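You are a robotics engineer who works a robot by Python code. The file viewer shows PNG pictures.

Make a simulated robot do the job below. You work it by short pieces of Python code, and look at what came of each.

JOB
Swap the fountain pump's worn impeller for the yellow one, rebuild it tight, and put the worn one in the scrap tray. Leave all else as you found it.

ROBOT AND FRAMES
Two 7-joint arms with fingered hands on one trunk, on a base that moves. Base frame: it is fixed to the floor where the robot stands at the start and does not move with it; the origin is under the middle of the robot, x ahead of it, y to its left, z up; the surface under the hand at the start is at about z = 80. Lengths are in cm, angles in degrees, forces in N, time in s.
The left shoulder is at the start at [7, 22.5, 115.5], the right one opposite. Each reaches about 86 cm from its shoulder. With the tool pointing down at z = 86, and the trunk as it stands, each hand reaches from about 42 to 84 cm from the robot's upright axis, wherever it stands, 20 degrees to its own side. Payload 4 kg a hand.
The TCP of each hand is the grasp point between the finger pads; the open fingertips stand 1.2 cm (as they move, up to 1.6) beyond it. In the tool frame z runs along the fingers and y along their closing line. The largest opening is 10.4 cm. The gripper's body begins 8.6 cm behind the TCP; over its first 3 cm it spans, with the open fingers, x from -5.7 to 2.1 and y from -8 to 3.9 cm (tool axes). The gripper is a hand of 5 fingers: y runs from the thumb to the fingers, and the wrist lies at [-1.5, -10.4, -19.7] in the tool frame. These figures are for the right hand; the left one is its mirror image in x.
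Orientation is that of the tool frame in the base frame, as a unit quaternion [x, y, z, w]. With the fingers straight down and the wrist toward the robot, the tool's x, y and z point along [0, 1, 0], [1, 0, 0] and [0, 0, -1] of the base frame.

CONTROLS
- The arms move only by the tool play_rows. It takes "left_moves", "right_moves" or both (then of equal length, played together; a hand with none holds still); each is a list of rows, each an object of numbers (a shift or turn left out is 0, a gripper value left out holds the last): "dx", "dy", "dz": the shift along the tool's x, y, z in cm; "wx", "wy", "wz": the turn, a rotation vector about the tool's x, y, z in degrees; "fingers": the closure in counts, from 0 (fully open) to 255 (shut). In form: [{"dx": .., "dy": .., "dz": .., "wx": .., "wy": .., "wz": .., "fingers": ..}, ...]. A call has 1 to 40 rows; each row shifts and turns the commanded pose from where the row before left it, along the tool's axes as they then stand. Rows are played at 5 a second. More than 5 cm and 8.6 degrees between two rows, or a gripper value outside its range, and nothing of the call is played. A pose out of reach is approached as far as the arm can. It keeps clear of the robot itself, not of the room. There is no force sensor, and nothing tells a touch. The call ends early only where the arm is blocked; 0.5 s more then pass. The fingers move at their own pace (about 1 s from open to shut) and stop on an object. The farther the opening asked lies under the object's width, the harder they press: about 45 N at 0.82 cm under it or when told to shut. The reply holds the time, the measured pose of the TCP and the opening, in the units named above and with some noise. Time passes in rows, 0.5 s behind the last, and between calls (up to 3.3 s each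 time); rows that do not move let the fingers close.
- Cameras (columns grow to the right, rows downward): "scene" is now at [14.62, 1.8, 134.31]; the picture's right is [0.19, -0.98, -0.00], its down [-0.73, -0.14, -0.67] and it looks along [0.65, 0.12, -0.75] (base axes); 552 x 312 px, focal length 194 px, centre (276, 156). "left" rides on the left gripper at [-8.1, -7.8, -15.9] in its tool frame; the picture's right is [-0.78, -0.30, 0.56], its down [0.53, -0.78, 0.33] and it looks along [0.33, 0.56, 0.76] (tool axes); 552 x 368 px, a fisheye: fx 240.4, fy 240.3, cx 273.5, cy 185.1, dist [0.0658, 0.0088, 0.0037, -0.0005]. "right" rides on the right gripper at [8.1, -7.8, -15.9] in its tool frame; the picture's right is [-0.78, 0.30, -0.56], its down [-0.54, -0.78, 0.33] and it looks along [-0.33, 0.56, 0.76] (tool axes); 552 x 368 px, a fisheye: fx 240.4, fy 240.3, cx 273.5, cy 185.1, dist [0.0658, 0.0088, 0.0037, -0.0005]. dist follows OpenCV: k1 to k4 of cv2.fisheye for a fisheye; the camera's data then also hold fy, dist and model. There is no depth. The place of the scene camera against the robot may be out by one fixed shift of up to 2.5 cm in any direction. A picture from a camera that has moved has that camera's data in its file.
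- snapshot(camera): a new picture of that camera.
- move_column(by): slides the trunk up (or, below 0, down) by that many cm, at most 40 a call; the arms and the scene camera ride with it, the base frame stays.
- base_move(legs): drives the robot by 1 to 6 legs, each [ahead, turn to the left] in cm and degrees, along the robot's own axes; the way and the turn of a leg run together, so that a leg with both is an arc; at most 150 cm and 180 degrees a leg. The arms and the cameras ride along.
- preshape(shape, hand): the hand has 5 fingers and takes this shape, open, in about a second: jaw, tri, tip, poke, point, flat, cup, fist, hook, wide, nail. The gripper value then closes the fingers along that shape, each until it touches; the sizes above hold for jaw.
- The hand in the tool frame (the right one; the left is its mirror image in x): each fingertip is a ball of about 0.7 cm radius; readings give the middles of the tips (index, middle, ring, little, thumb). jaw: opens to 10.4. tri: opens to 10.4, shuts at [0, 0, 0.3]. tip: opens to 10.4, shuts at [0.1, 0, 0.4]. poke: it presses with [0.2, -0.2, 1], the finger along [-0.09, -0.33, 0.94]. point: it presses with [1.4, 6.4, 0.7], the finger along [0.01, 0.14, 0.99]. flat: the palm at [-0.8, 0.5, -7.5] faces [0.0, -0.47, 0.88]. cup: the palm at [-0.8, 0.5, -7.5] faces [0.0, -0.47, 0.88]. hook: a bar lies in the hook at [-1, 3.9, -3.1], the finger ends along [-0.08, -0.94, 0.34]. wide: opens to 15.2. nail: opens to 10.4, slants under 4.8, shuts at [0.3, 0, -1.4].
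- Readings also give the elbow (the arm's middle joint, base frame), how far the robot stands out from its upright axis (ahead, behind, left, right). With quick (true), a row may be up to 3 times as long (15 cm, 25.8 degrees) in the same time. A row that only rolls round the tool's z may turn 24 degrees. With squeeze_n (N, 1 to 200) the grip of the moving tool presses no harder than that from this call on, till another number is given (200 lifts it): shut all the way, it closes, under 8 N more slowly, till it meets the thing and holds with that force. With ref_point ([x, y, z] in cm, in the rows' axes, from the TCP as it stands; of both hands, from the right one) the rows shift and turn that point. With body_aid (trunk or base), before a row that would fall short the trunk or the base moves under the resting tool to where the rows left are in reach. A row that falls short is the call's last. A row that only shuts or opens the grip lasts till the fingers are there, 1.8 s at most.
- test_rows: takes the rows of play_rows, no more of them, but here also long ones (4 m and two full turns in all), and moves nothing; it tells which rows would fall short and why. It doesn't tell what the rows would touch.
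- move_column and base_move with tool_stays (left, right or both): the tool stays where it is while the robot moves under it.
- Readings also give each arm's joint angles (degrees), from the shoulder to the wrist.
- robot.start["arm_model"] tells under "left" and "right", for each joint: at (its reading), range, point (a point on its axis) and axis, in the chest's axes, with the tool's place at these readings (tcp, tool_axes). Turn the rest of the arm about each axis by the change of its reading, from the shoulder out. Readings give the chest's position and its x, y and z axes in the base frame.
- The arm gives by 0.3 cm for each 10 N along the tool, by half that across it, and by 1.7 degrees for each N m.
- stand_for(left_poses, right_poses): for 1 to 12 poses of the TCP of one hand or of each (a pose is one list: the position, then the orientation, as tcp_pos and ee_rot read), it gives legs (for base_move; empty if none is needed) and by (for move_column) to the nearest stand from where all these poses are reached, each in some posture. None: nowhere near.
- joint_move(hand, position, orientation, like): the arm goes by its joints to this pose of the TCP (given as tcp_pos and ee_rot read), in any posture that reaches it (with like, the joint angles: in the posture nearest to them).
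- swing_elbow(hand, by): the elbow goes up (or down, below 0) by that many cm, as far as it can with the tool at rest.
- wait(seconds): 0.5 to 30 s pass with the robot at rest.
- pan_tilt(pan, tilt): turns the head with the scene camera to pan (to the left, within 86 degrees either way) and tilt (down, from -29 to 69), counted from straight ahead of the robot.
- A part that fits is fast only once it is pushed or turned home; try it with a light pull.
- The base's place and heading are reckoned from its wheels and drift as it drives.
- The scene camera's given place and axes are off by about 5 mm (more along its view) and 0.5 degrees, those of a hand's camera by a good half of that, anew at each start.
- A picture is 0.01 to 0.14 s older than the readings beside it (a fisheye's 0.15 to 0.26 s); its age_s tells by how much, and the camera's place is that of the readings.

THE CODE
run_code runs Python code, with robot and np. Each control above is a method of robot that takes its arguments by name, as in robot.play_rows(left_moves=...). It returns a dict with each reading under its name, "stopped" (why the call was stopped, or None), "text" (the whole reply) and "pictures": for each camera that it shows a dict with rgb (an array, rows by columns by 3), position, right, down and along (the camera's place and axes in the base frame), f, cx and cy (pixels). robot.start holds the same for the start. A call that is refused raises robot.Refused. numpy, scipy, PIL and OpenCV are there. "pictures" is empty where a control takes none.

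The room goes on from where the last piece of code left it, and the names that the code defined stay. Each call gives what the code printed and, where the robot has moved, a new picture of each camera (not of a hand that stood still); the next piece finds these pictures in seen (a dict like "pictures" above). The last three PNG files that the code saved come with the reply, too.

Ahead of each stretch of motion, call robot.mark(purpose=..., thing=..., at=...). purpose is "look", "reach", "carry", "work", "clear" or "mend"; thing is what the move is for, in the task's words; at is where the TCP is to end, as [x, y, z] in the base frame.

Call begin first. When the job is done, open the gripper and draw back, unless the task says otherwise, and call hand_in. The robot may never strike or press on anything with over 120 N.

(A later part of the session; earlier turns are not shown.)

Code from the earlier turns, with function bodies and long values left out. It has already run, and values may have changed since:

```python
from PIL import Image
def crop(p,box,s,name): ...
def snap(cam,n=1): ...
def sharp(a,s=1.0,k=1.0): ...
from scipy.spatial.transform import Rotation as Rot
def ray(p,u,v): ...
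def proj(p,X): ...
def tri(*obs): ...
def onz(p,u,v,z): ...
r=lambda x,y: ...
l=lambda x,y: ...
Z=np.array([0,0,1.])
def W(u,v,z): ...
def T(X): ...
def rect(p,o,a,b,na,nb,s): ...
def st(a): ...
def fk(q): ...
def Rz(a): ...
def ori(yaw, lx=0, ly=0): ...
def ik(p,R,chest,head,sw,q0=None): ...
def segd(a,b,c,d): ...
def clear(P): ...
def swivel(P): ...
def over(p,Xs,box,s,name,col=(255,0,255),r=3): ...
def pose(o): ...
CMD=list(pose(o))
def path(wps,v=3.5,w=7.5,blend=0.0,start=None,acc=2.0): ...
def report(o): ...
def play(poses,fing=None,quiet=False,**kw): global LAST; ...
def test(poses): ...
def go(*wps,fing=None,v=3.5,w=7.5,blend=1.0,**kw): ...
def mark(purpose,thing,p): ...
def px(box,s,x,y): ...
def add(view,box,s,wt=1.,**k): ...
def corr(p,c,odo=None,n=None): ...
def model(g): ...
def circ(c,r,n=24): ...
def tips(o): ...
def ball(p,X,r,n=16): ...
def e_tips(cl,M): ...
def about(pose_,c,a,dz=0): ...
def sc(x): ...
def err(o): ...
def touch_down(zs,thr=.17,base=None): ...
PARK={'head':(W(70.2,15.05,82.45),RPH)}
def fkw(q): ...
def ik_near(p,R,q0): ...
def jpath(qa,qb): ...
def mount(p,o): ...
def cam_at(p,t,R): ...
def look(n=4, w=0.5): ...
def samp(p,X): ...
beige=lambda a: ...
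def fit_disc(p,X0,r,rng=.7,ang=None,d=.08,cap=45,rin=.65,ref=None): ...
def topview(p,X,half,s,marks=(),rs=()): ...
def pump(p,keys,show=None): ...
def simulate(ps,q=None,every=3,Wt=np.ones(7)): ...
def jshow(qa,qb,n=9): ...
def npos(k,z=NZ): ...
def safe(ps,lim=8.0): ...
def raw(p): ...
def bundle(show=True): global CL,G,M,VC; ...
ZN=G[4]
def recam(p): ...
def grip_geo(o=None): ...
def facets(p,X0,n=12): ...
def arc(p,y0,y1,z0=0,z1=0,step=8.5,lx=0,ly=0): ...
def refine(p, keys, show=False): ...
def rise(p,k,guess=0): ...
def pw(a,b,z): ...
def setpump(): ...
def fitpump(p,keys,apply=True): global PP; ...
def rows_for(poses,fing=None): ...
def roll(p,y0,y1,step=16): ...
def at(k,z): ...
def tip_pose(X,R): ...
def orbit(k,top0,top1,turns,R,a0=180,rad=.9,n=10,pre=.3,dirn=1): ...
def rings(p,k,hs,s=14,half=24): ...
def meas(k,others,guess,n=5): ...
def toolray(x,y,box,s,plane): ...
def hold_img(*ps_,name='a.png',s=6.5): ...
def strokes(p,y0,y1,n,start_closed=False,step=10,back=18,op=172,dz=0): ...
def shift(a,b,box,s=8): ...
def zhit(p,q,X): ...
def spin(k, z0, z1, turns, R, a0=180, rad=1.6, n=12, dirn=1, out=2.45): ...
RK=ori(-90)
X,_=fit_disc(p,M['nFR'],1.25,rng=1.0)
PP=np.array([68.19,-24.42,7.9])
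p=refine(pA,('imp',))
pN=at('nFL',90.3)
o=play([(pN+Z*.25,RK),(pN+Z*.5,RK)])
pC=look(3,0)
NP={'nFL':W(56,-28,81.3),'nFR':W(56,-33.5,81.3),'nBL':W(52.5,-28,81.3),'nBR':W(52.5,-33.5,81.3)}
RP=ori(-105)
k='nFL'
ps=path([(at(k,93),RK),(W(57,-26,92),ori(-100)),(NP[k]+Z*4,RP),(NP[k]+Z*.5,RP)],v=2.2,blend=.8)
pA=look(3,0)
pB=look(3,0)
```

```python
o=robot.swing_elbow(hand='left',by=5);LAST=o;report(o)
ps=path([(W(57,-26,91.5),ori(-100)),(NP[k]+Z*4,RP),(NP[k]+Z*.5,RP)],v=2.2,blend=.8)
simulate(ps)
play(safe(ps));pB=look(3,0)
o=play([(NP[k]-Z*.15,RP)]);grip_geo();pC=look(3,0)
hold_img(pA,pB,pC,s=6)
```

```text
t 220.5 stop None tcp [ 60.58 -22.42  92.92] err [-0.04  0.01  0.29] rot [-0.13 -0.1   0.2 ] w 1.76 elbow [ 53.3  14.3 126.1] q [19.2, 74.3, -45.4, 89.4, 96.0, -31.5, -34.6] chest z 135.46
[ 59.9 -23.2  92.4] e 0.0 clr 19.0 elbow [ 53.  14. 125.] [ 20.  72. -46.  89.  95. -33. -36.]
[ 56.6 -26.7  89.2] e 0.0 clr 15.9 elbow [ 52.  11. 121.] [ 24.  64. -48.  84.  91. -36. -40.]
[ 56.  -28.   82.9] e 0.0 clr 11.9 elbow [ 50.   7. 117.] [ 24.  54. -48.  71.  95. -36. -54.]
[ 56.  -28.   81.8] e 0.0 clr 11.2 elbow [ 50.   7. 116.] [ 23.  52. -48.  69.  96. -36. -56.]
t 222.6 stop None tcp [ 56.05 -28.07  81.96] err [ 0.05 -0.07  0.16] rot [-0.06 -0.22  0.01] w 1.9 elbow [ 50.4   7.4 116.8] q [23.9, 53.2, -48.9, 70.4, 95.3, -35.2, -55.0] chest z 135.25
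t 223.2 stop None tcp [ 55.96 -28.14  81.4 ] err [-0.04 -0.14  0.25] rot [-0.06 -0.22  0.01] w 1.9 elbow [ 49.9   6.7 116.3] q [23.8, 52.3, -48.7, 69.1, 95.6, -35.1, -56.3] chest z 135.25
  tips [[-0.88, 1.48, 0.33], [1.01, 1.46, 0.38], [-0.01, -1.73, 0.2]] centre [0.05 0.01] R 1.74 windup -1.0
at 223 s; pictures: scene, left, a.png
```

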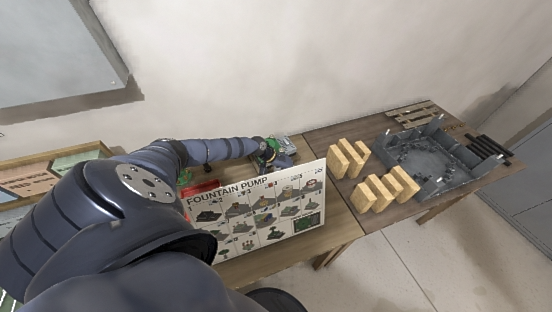

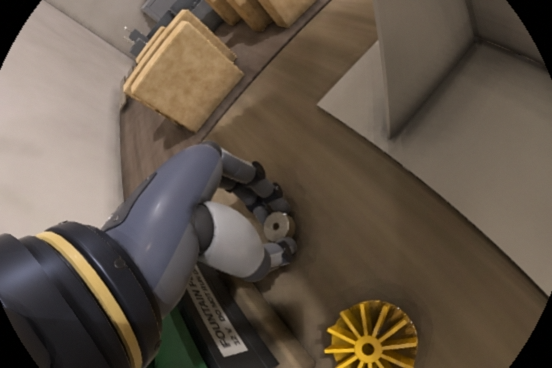

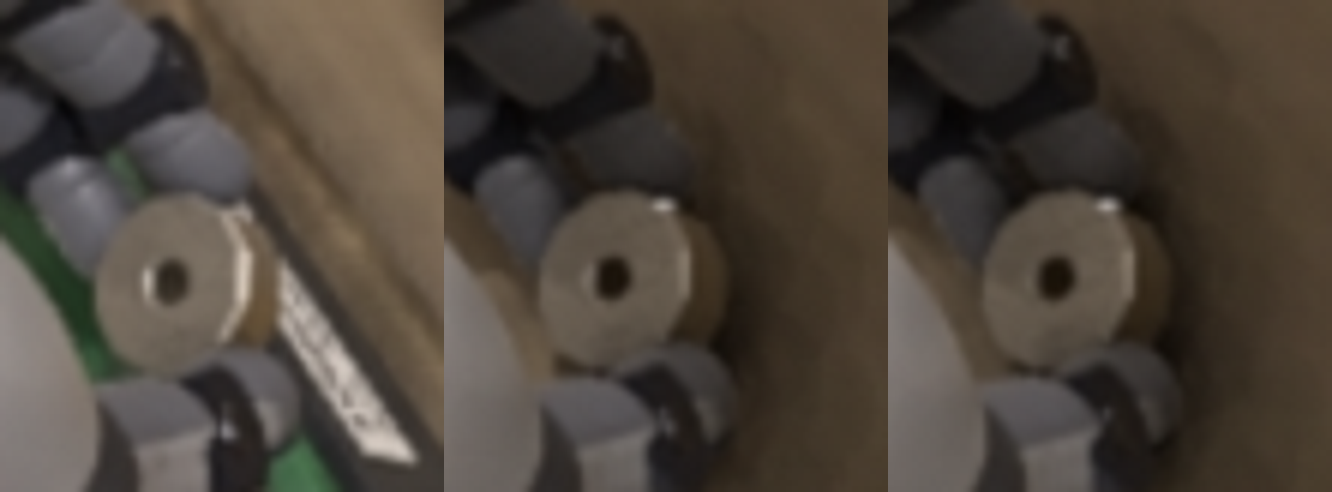

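```python
play([(NP[k]-Z*.25,RP)],quiet=True)
mark('clear','front left thumb nut',NP[k]+Z*6)
o=play([tuple(CMD)],172);PARK[k]=look(3,0)
k='nFR'
ps=path([(NP['nFL']+Z*6,RP),(W(60,-29,93),ori(-100)),(at(k,93),ori(-95))],v=2.8,blend=.9)
mark('reach','front right thumb nut',at(k,93))
play(safe(ps),172)
pA=look(6,0);p=refine(pA,('imp',),True)
X,_=fit_disc(p,M[k],1.25);print(T(X),T(M[k]))
crop(pA,(180,120,440,368),4,'a.png')
simulate([(at(k,89.85),ori(y)) for y in range(-95,-9,10)],every=2)
```

```text
t 225.1 stop None tcp [ 56.07 -27.96  81.24] err [0.07 0.04 0.19] rot [-0.06 -0.22  0.01] w 3.42 elbow [ 50.1   6.8 116.1] q [23.6, 52.2, -48.6, 68.9, 95.8, -35.1, -56.6] chest z 135.25
t 227.1 stop None tcp [ 64.14 -29.82  93.07] err [0.05 0.03 0.07] rot [0.17 0.32 0.1 ] w 3.42 elbow [ 53.1   7.  121.6] q [34.1, 60.4, -46.6, 72.0, 93.0, -44.1, -40.6] chest z 135.35
  n [ 0.1   0.12  0.   -0.43  0.14  0.02] res [0.14 0.05]
[ 64.32 -29.89  90.19] [ 64.09 -29.85  90.19]
[ 64.1 -29.8  89.8] e 0.01 clr 15.0 elbow [ 52.   6. 120.] [ 33.  57. -47.  67.  94. -42. -45.]
[ 64.1 -29.8  89.8] e 0.01 clr 15.8 elbow [ 53.   8. 121.] [ 31.  60. -51.  77.  70. -33.  -3.]
[ 64.1 -29.8  89.8] e 0.01 clr 14.4 elbow [ 52.   8. 119.] [ 27.  58. -46.  83.  41. -41.  36.]
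[ 64.1 -29.8  89.8] e 0.0 clr 12.0 elbow [ 51.   7. 117.] [ 25.  53. -41.  85.  25. -56.  61.]
[ 64.1 -29.8  89.8] e 0.0 clr 9.7 elbow [ 49.   4. 115.] [ 26.  47. -39.  84.  16. -71.  77.]
at 227 s; pictures: scene, left, a.png
```

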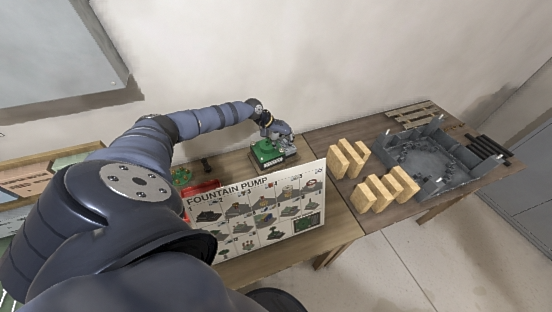

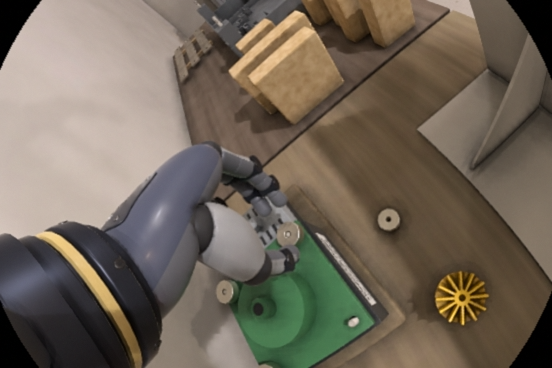

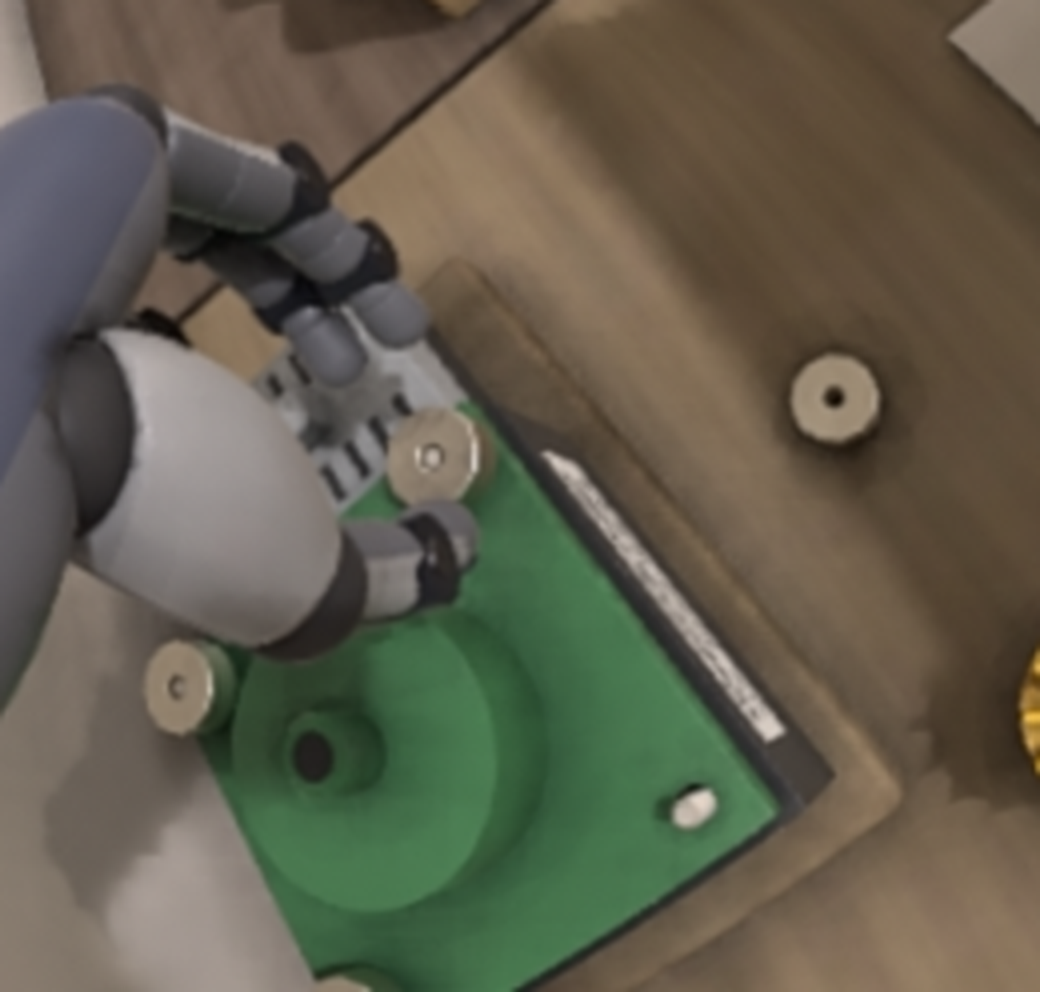

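```python
import inspect
print(PP, {k:np.round(v,2) for k,v in M.items()})
print(CMD[0], T(CMD[0]))
```

```text
[ 68.19 -24.42   7.9 ] {'top': array([ 73.81,  -6.92, 104.09]), 'nFL': array([65.77, -5.1 , 90.19]), 'nFR': array([ 69.28, -14.06,  90.19]), 'nBL': array([74.73, -1.59, 90.19]), 'nBR': array([ 78.24, -10.55,  90.19]), 'z30': array([ 76.24,  -4.55, 103.35]), 'z90': array([ 72.97,  -3.63, 103.35]), 'z150': array([ 70.54,  -6.  , 103.35]), 'z210': array([ 71.37,  -9.3 , 103.35]), 'z270': array([ 74.65, -10.22, 103.35]), 'z330': array([ 77.08,  -7.85, 103.35]), 'imp': array([57.01, -3.91, 85.19]), 'tBR': array([ 89.96, -28.28,  78.7 ]), 'cFL': array([66.49, -2.59, 88.29]), 'cFR': array([ 69.41, -14.24,  88.43]), 'bTR': array([ 48.53, -24.48, 108.8 ]), 'foot': array([ 52.46, -23.51,  80.59])}
[ 69.28 -14.06  93.  ] [ 64.09 -29.85  93.  ]
at 227 s; pictures: none, as the robot has not moved
```

```python
p=look(4,0)
Image=__import__('PIL.Image').Image
Image.fromarray(p['rgb']).resize((1104,736),Image.LANCZOS).save('l.png')
for k_ in ['nFR','nBL','nBR']:
    X,sc=fit_disc(p,M[k_],1.25);print(k_,T(X),T(M[k_]),sc,proj(p,X))
X,sc=fit_disc(p,M['imp'],.3,rng=.5,d=.08,rin=.2,cap=200);print(T(X),T(M['imp']),sc,proj(p,X))
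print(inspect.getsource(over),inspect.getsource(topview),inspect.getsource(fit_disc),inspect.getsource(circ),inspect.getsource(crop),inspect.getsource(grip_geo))
print(LAST['text'])
```

```text
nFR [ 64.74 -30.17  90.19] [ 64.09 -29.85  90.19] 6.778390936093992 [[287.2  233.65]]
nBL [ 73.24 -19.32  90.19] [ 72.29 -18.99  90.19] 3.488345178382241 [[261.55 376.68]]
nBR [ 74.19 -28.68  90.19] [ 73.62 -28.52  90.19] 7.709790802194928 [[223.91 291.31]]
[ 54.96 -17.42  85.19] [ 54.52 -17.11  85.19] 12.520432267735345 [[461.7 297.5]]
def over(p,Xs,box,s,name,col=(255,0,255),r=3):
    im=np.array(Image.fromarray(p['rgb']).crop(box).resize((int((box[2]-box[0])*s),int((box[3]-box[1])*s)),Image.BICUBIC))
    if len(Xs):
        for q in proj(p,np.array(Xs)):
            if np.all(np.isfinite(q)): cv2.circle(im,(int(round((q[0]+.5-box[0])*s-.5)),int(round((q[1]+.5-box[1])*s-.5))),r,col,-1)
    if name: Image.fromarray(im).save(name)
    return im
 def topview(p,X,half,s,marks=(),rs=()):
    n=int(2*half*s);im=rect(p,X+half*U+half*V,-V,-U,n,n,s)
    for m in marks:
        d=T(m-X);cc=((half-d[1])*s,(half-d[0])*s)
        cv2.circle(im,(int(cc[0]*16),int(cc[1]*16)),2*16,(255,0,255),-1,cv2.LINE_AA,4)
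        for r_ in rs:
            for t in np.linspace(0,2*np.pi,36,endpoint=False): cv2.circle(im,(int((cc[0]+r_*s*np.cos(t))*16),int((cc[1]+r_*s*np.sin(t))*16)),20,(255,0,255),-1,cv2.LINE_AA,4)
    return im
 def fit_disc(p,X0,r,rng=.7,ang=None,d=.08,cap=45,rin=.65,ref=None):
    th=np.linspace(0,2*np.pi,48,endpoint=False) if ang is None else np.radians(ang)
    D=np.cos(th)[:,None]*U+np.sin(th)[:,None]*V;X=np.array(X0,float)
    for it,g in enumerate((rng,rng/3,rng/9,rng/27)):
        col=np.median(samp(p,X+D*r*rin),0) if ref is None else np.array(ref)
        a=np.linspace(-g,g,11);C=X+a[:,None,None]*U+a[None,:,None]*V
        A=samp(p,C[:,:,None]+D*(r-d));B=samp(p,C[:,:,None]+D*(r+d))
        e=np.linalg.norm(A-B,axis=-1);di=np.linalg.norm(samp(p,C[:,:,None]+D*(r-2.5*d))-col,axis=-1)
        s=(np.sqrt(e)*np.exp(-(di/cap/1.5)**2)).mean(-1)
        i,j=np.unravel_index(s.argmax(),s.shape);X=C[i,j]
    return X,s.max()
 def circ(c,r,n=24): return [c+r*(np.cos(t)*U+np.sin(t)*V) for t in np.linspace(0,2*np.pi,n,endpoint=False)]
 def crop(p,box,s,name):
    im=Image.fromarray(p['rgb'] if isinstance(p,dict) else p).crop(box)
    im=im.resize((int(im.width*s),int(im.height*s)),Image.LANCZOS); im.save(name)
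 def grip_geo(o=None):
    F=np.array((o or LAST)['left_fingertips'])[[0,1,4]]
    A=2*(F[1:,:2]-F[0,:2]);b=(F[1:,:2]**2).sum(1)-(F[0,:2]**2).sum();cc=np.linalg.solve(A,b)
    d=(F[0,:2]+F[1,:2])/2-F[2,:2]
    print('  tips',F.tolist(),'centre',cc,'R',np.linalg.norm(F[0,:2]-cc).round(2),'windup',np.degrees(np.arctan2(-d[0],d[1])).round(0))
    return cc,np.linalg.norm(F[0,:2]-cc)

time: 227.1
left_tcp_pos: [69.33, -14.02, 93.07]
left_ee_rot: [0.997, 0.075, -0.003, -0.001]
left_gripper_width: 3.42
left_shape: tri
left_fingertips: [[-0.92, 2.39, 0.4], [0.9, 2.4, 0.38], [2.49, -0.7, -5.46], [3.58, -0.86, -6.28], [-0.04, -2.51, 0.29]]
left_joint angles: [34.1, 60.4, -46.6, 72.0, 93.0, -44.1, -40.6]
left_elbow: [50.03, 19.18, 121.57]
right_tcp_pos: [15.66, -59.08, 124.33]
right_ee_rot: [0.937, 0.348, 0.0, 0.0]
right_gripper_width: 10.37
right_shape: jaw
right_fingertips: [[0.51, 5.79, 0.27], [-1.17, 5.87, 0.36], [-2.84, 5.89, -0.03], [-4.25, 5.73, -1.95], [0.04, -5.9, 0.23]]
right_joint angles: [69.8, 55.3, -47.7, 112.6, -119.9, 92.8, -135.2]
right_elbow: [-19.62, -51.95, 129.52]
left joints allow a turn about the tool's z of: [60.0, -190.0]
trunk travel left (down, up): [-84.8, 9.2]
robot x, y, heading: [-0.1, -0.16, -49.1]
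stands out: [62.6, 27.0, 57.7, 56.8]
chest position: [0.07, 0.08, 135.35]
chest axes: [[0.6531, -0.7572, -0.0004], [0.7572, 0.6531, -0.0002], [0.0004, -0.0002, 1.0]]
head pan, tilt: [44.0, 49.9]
at 227 s; pictures: l.png
```

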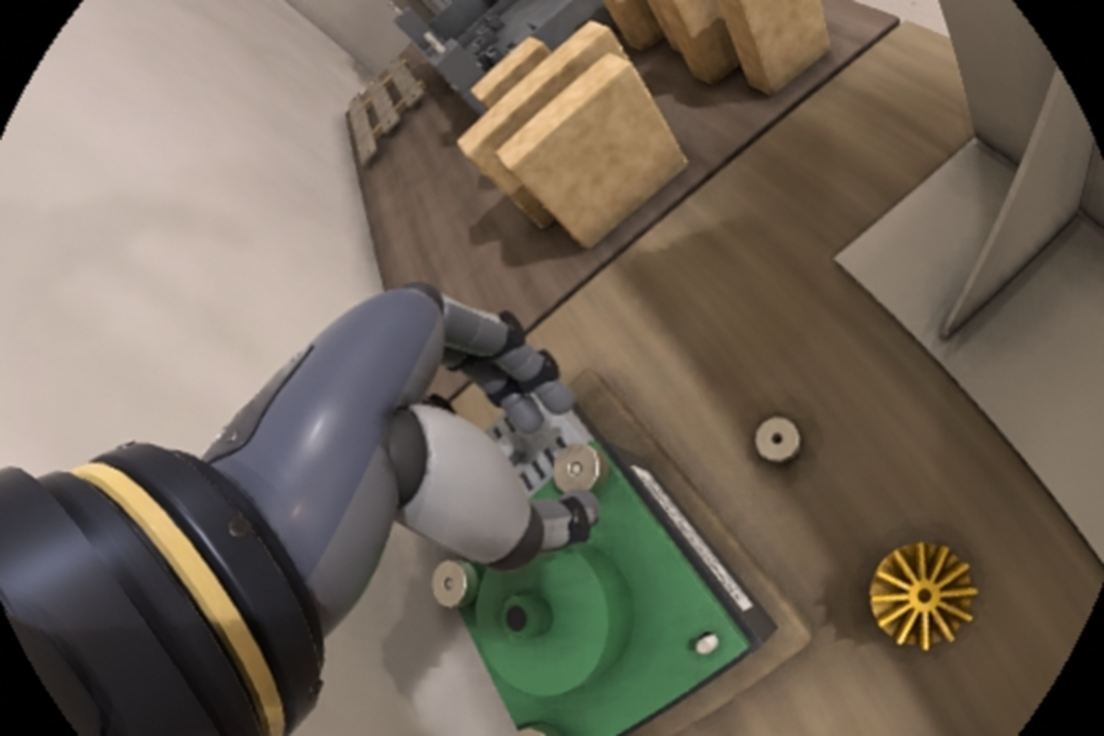

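```python
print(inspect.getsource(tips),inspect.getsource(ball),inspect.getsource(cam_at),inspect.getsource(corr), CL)
t,R=p['tcp']
F=np.array(LAST['left_fingertips'])[[0,1,4]]
Xs=[t+R@f for f in F]
pts=[]
for X in Xs:
    d=X-p['position'];d/=np.linalg.norm(d);a=np.cross(d,Z);a/=np.linalg.norm(a);b=np.cross(d,a)
    pts+=[X+.7*(np.cos(th)*a+np.sin(th)*b) for th in np.linspace(0,2*np.pi,16,endpoint=False)]
over(p,pts+circ(M['nFR'],1.27),(220,170,340,290),8,'a.png',r=2)
s=snap('scene',4)
over(s,circ(M['nFR'],1.27)+circ(M['nBR'],1.27)+circ(M['nBL'],1.27)+[M['nFL'],M['imp']]+Xs,(230,90,350,190),9,'b.png',r=2)
print(T(t),T(pose(LAST)[0]),T(np.degrees(Rot.from_matrix(pose(LAST)[1]@CMD[1].T).as_rotvec())))
```

```text
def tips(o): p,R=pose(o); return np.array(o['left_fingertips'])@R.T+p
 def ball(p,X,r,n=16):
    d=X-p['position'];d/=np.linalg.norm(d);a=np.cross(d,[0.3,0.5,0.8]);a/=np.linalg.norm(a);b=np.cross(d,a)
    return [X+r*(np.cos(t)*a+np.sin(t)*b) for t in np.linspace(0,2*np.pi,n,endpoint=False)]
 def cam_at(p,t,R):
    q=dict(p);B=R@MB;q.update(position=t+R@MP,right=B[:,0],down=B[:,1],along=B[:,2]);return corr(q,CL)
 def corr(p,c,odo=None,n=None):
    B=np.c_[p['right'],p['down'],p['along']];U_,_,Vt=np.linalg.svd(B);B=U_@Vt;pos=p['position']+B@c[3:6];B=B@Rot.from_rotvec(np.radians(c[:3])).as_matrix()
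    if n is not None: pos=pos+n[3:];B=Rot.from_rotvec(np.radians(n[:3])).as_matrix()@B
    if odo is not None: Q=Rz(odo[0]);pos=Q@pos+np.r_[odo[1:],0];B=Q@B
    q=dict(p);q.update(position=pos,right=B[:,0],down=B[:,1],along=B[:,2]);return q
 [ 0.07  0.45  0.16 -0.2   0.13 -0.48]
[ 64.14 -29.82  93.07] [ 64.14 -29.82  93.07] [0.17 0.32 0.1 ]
at 227 s; pictures: a.png, b.png
```

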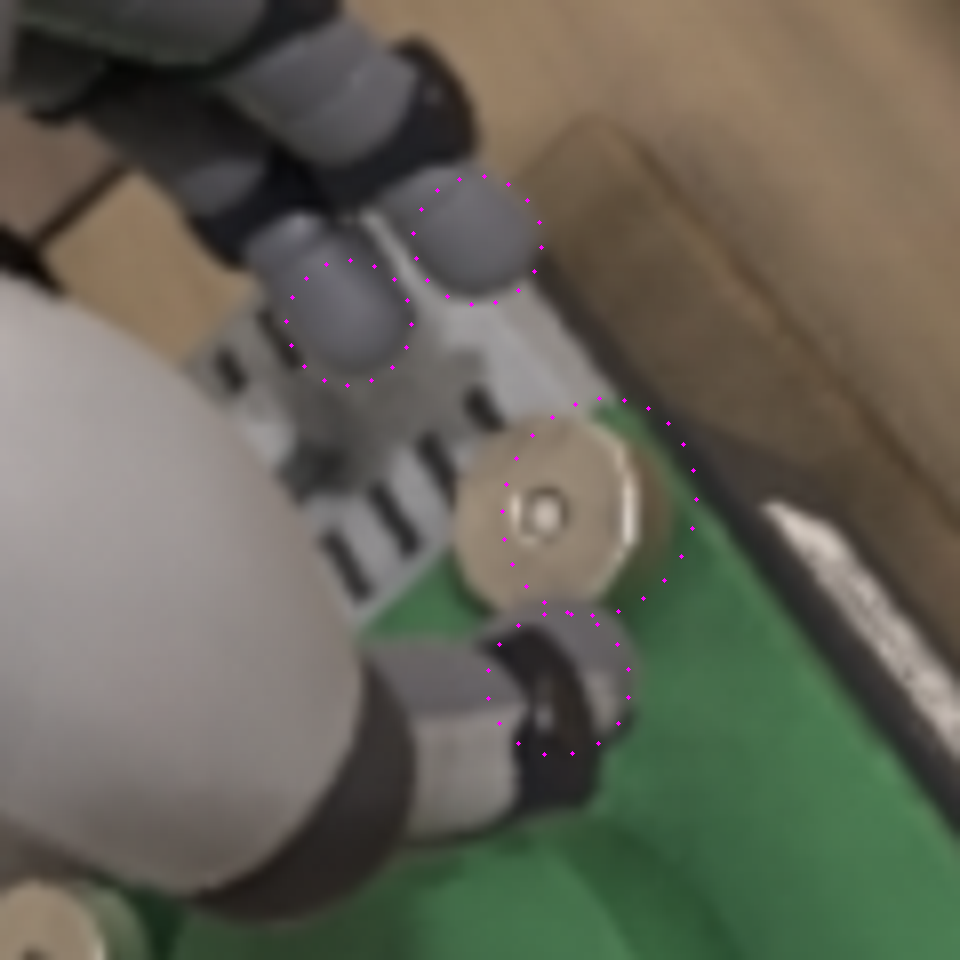

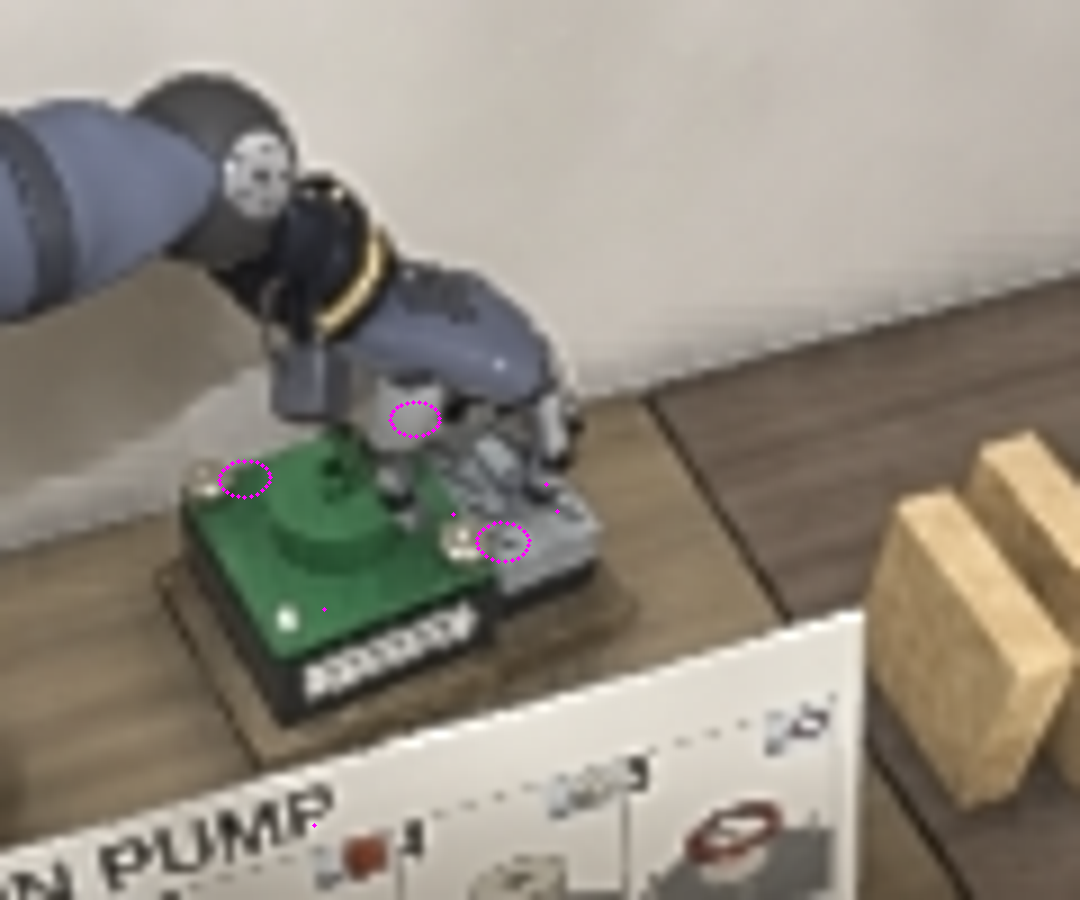

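```python
k='nFR'
C=W(64.6,-30.1,89.9)
mark('reach','front-right thumb nut',C)
ps=safe(path([(C,ori(-95))],v=1.2))
o=play(ps,172,squeeze_n=8)
p=look(3,0)
X,sc=fit_disc(p,at(k,ZN)+T(np.zeros(3))+W(.5,-.25,0)-W(0,0,0),1.25);print(T(X),sc)
Xi,sc=fit_disc(p,M['imp'],.3,rng=.6,d=.08,rin=.2,cap=200);print(T(Xi),sc)
over(p,circ(X,1.27)+sum([ball(p,x,.7) for x in tips(o)[[0,1,4]]],[]),(220,150,340,270),8,'a.png',r=2)
```

```text
t 228.3 stop None tcp [ 64.63 -30.17  90.03] err [ 0.03 -0.07  0.13] rot [ 0.11 -0.02 -0.01] w 3.42 elbow [ 52.6   5.6 119.9] q [33.7, 56.2, -46.1, 65.3, 94.0, -43.3, -46.1] chest z 135.35
[ 64.16 -29.95  90.19] 7.255767057508822
[ 54.6  -17.12  85.19] 13.529557643877581
at 228 s; pictures: scene, left, a.png
```

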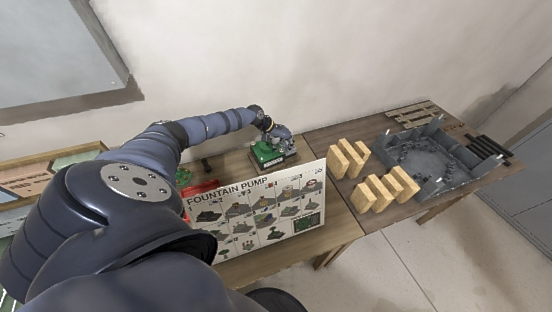

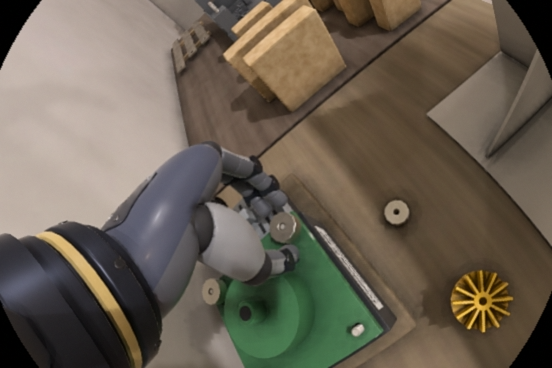

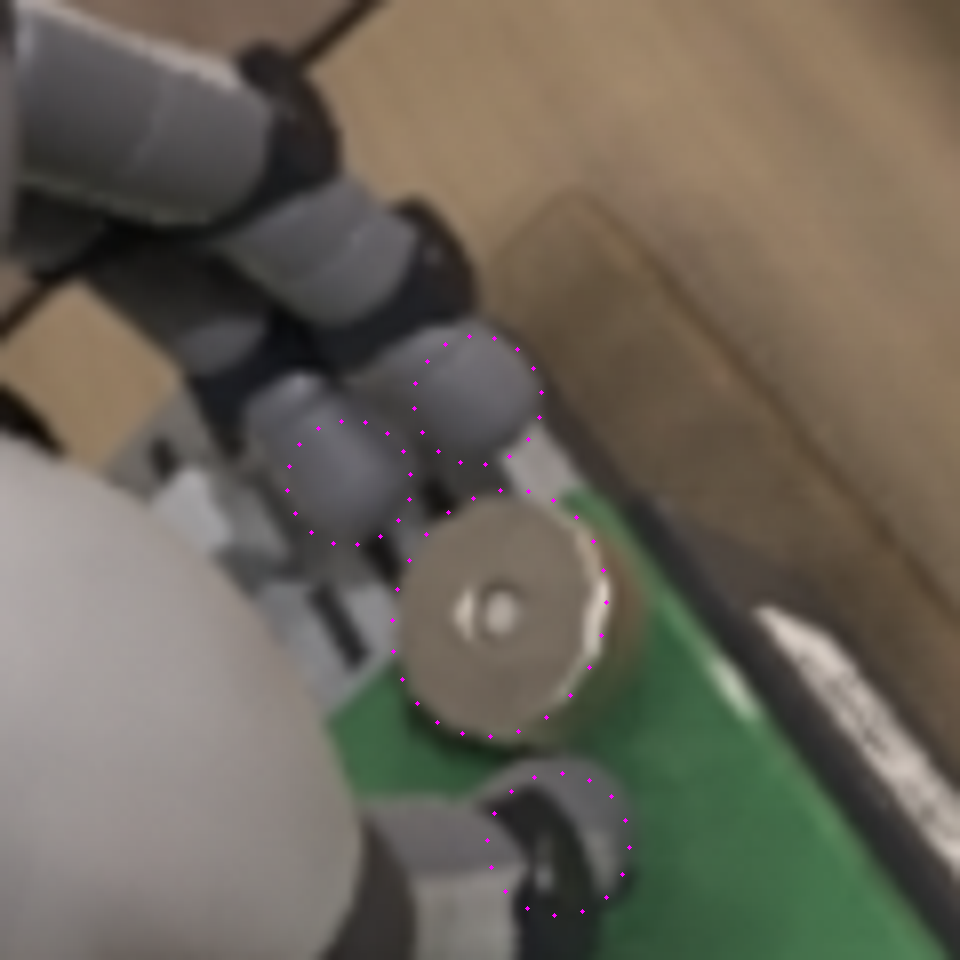

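```python
C=W(64.12,-29.9,89.8)
mark('reach','front-right thumb nut',C)
o=play([(C,ori(-95))]*2,[172,255],squeeze_n=8)
grip_geo()
p=look(3,0)
X,sc=fit_disc(p,at(k,ZN),1.25);print(T(X),sc)
Xi,sc=fit_disc(p,M['imp'],.3,rng=.6,d=.08,rin=.2,cap=200);print(T(Xi),sc)
over(p,circ(X,1.27)+sum([ball(p,x,.7) for x in tips(o)[[0,1,4]]],[]),(220,150,340,270),8,'a.png',r=2)
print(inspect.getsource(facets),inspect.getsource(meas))
for y1 in (-10,):
    ps,f=strokes(C,-95,y1,4);print(simulate(ps,every=6))
```

```text
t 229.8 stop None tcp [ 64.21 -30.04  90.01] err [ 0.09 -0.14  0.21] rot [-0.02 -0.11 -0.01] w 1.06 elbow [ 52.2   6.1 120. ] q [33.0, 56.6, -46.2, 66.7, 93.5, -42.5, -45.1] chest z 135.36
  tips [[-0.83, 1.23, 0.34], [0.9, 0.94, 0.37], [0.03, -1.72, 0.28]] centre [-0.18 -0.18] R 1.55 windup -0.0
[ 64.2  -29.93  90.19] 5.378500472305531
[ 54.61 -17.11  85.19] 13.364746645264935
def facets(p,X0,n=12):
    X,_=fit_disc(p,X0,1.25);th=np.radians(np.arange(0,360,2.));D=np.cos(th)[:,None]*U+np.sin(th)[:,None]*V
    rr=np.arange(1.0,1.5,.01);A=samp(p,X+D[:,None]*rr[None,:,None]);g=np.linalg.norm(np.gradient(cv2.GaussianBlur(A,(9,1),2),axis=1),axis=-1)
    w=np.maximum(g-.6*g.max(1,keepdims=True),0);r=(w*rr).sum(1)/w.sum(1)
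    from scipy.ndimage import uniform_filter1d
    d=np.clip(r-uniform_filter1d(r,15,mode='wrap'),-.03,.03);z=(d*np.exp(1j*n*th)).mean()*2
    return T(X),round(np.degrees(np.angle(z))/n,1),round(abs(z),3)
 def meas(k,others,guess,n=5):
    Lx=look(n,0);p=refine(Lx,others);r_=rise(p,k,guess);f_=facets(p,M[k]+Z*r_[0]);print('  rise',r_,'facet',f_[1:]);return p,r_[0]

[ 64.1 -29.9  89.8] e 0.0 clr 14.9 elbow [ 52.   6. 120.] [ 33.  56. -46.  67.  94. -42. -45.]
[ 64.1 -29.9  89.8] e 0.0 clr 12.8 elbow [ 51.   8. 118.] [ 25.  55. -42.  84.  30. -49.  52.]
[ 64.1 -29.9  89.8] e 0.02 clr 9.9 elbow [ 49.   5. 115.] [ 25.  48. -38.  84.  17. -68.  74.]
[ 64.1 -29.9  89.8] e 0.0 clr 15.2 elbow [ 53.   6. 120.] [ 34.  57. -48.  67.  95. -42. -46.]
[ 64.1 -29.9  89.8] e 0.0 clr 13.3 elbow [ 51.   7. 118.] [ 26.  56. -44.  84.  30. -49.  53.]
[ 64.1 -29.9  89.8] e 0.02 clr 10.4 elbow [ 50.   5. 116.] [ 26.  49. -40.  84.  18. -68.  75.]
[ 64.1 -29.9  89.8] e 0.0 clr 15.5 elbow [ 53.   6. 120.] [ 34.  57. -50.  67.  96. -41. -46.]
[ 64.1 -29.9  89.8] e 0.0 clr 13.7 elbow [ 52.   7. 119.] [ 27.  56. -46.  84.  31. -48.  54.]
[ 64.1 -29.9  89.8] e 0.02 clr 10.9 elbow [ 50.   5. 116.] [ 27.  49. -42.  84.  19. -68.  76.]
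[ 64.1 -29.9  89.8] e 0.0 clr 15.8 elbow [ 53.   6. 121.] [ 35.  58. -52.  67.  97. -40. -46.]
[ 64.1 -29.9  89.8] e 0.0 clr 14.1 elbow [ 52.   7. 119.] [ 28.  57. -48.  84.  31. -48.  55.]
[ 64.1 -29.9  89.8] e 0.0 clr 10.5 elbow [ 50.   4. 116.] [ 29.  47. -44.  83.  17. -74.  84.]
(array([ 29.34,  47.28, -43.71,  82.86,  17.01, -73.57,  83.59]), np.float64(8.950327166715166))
at 230 s; pictures: scene, left, a.png
```

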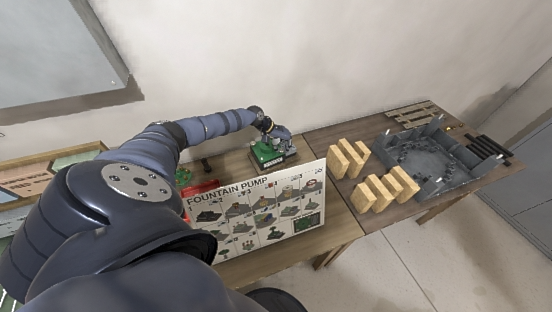

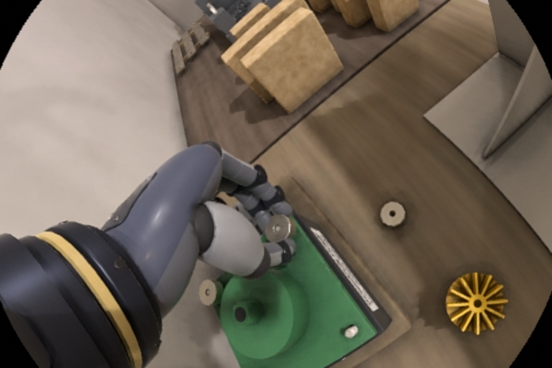

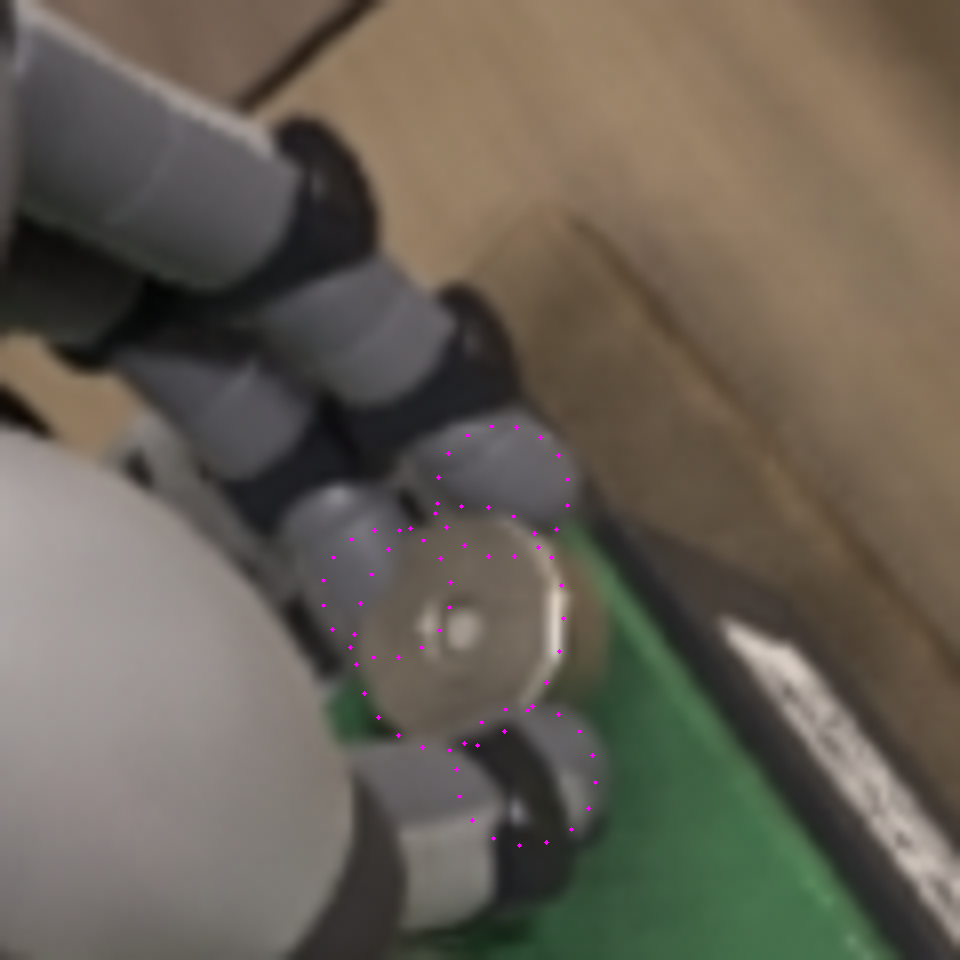

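```python
print(facets(p,at(k,ZN)))
C=W(64.08,-29.85,89.95)
mark('work','front-right thumb nut',C)
o=play(safe(roll(C,-95,-20,9)),255)
grip_geo()
p=look(3,0)
X,sc=fit_disc(p,at(k,ZN),1.25);print(T(X),sc,facets(p,at(k,ZN)))
over(p,circ(X,1.27)+sum([ball(p,x,.7) for x in tips(o)[[0,1,4]]],[]),(220,150,340,270),8,'a.png',r=2)
for k_ in ['nBL','nBR']:
    X,sc=fit_disc(p,M[k_],1.25);print(k_,T(X),T(M[k_]),sc,proj(p,X))
```

```text
(array([ 64.2 , -29.93,  90.19]), np.float64(7.0), np.float64(0.009))
t 232.1 stop None tcp [ 64.2  -29.9   90.01] err [ 0.12 -0.05  0.06] rot [-0.26 -0.01 -0.31] w 1.05 elbow [ 49.8   5.5 115.6] q [25.9, 49.6, -40.2, 85.2, 18.8, -66.8, 73.8] chest z 135.32
  tips [[-1.04, 1.09, 0.43], [0.85, 0.99, 0.3], [-0.02, -1.41, 0.22]] centre [-0.15 -0.01] R 1.41 windup 2.0
[ 64.26 -29.93  90.19] 3.760987648285399 (array([ 64.26, -29.93,  90.19]), np.float64(-6.5), np.float64(0.013))
nBL [ 71.65 -19.87  90.19] [ 72.29 -18.99  90.19] 1.275772460904052 [[181.98 249.09]]
nBR [ 74.24 -27.9   90.19] [ 73.62 -28.52  90.19] 2.2821198356671317 [[213.38 180.96]]
at 232 s; pictures: scene, left, a.png
```

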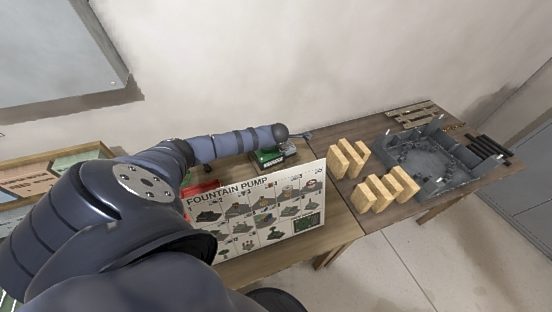

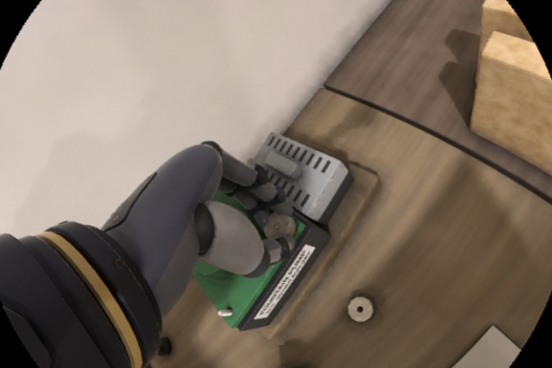

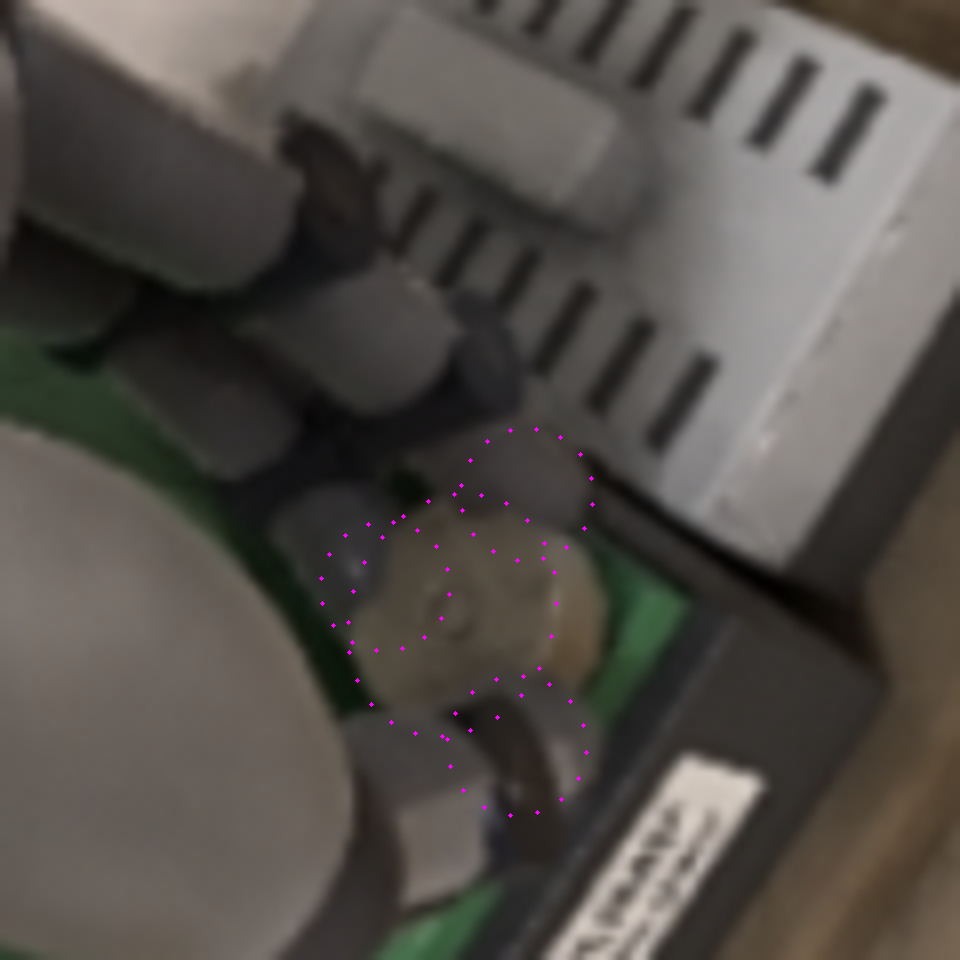

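```python
import time as _t;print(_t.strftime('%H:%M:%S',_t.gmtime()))
C=W(64.1,-29.88,90.0)
mark('work','front-right thumb nut',C)
def back(p,y1,y0,op=172,st=18):
    ps=[(p,ori(y1))]+roll(p,y1,y0,st);return ps,[op]*len(ps)
def fwd(p,y0,y1,st=10):
    ps=[(p,ori(y0))]+roll(p,y0,y1,st);return ps,[255]*len(ps)
def cyc(p,yprev,y0,y1,n,dz=0,op=172,end_open=False,st=10):
    ps=[];f=[]
    for i in range(n):
        q=p+Z*dz*i
        a,b=back(q,yprev if i==0 else y1,y0,op);ps+=a;f+=b
        a,b=fwd(q,y0,y1,st);ps+=a;f+=b
    if end_open:
        a,b=back(q,y1,y0,op);ps+=a;f+=b
    return ps,f
ps,f=cyc(C,-20,-95,-15,2);print(len(ps))
o=play(safe(ps),f);grip_geo()
ps,f=cyc(C,-15,-95,-15,2);o=play(safe(ps),f);grip_geo()
ps,f=cyc(C,-15,-95,-15,1,end_open=True);o=play(safe(ps),f)
p=look(4,0)
for k_ in ['nFR','nBR']:
    X,sc=fit_disc(p,M[k_],1.25);print(k_,T(X),T(M[k_]),sc,proj(p,X))
Xi,sc=fit_disc(p,M['imp'],.3,rng=.6,d=.08,rin=.2,cap=200);print(T(Xi),sc)
crop(p,(220,150,340,270),8,'a.png')
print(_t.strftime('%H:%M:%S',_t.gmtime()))
```

```text
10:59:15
34
t 243.3 stop None tcp [ 64.05 -30.14  90.15] err [-0.05 -0.26  0.15] rot [-0.06  0.1   0.04] w 1.72 elbow [ 51.6   4.  118.2] q [33.7, 52.2, -52.5, 84.6, 21.8, -68.8, 84.3] chest z 135.22
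  tips [[-0.85, 1.45, 0.38], [0.89, 1.58, 0.45], [-0.05, -1.66, 0.27]] centre [0.13 0.04] R 1.71 windup -1.0
t 254.6 stop None tcp [ 64.04 -30.14  90.12] err [-0.06 -0.26  0.12] rot [-0.2  -0.12  0.12] w 1.79 elbow [ 52.4   3.6 119.9] q [39.6, 54.4, -62.2, 84.6, 24.6, -67.3, 89.0] chest z 135.2
  tips [[-0.85, 1.45, 0.38], [0.89, 1.58, 0.45], [0.01, -1.67, 0.28]] centre [0.13 0.04] R 1.72 windup -0.0
t 262.7 stop None tcp [ 64.13 -29.83  90.04] err [0.03 0.05 0.04] rot [-0.09  0.13 -0.12] w 3.29 elbow [ 54.3   4.9 124.2] q [48.2, 61.5, -74.1, 66.9, 111.0, -32.9, -49.0] chest z 135.5
nFR [ 64.18 -30.02  90.19] [ 64.09 -29.85  90.19] 7.286097157137024 [[274.72 225.52]]
nBR [ 73.68 -28.74  90.19] [ 73.62 -28.52  90.19] 7.054012744486592 [[205.57 288.94]]
[ 54.68 -16.95  85.19] 13.17829345282098
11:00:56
at 263 s; pictures: scene, left, a.png
```

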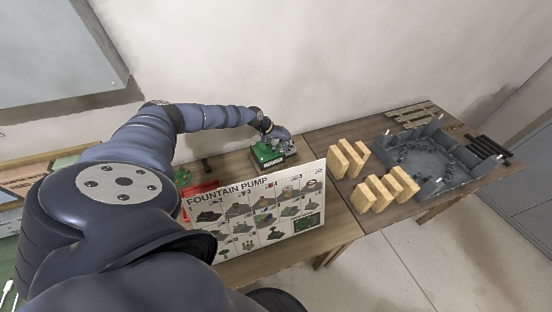

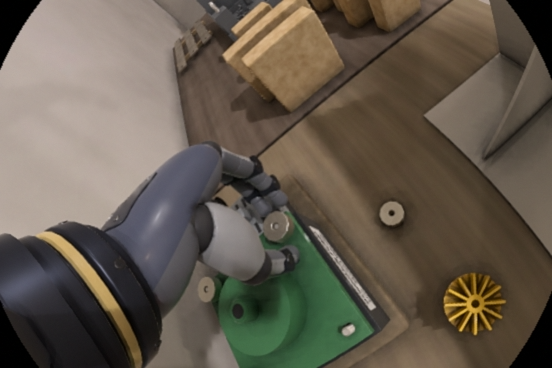

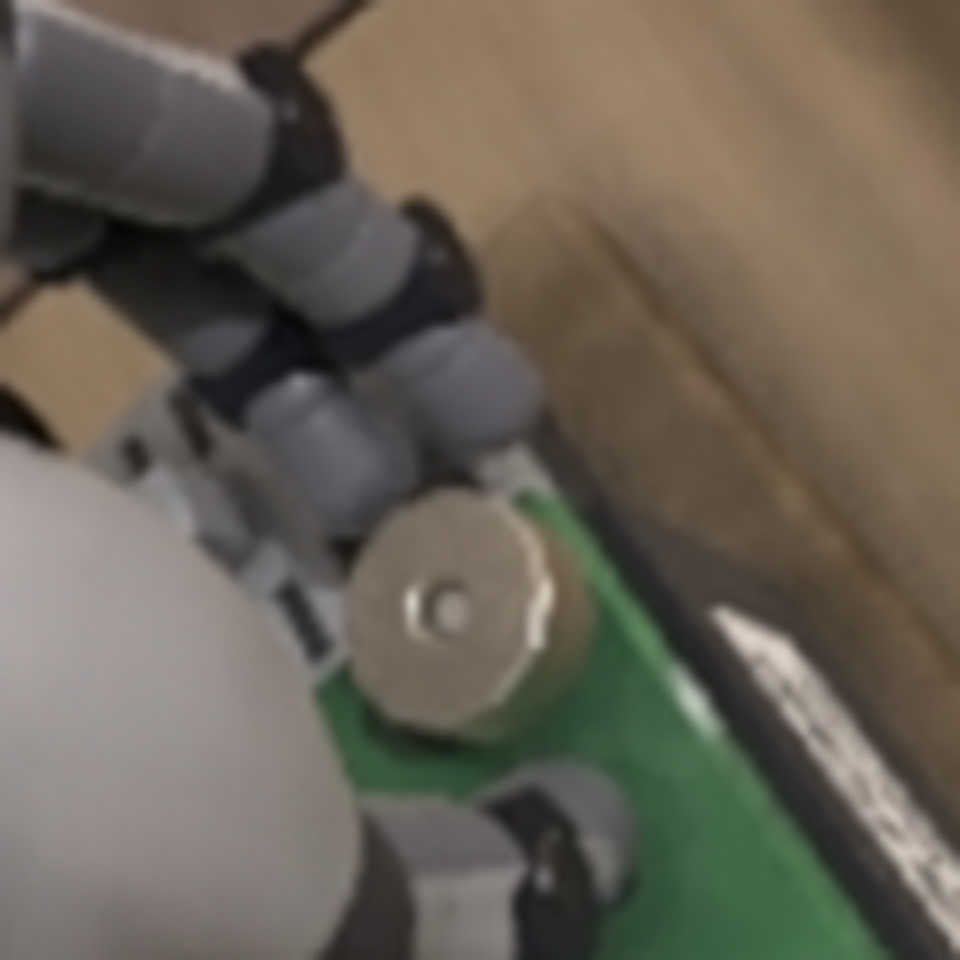

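```python
def fwd_from_open(p,y0,y1,n,dz=.02,op=172,st=10,end_open=True):
    ps=[];f=[]
    for i in range(n):
        q=p+Z*dz*i
        a,b=fwd(q,y0,y1,st);ps+=a;f+=b
        if i<n-1 or end_open:
            a,b=back(q,y1,y0,op);ps+=a;f+=b
    return ps,f
C=W(64.1,-30.0,90.05)
mark('work','front-right thumb nut',C)
ps,f=fwd_from_open(C,-95,-5,2,end_open=False)
print(simulate(ps,every=0))
o=play(safe(ps),f);grip_geo()
ps,f=cyc(C+Z*.04,-5,-95,-5,2,dz=.02);o=play(safe(ps),f);grip_geo()
```

```text
(array([ 46.8 ,  52.61, -71.67,  81.54,  27.69, -72.  ,  99.88]), np.float64(12.570684586398194))
t 271.3 stop None tcp [ 64.42 -30.04  90.14] err [ 0.32 -0.04  0.07] rot [-0.37 -0.27 -0.15] w 1.72 elbow [ 52.7   2.  120.1] q [44.6, 52.8, -67.9, 82.6, 26.2, -72.9, 98.6] chest z 135.12
  tips [[-0.89, 1.19, 0.35], [0.95, 1.28, 0.38], [-0.05, -1.88, 0.14]] centre [ 0.1  -0.19] R 1.7 windup -1.0
t 283.2 stop None tcp [ 64.3  -30.18  90.22] err [ 0.2  -0.18  0.11] rot [-0.15 -0.39 -0.06] w 1.62 elbow [ 52.5   1.6 120.5] q [44.5, 52.5, -67.7, 82.3, 26.1, -73.1, 98.4] chest z 135.28
  tips [[-0.87, 1.13, 0.41], [0.89, 1.46, 0.38], [0.01, -1.83, 0.21]] centre [ 0.28 -0.14] R 1.71 windup -0.0
at 283 s; pictures: scene, left
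```

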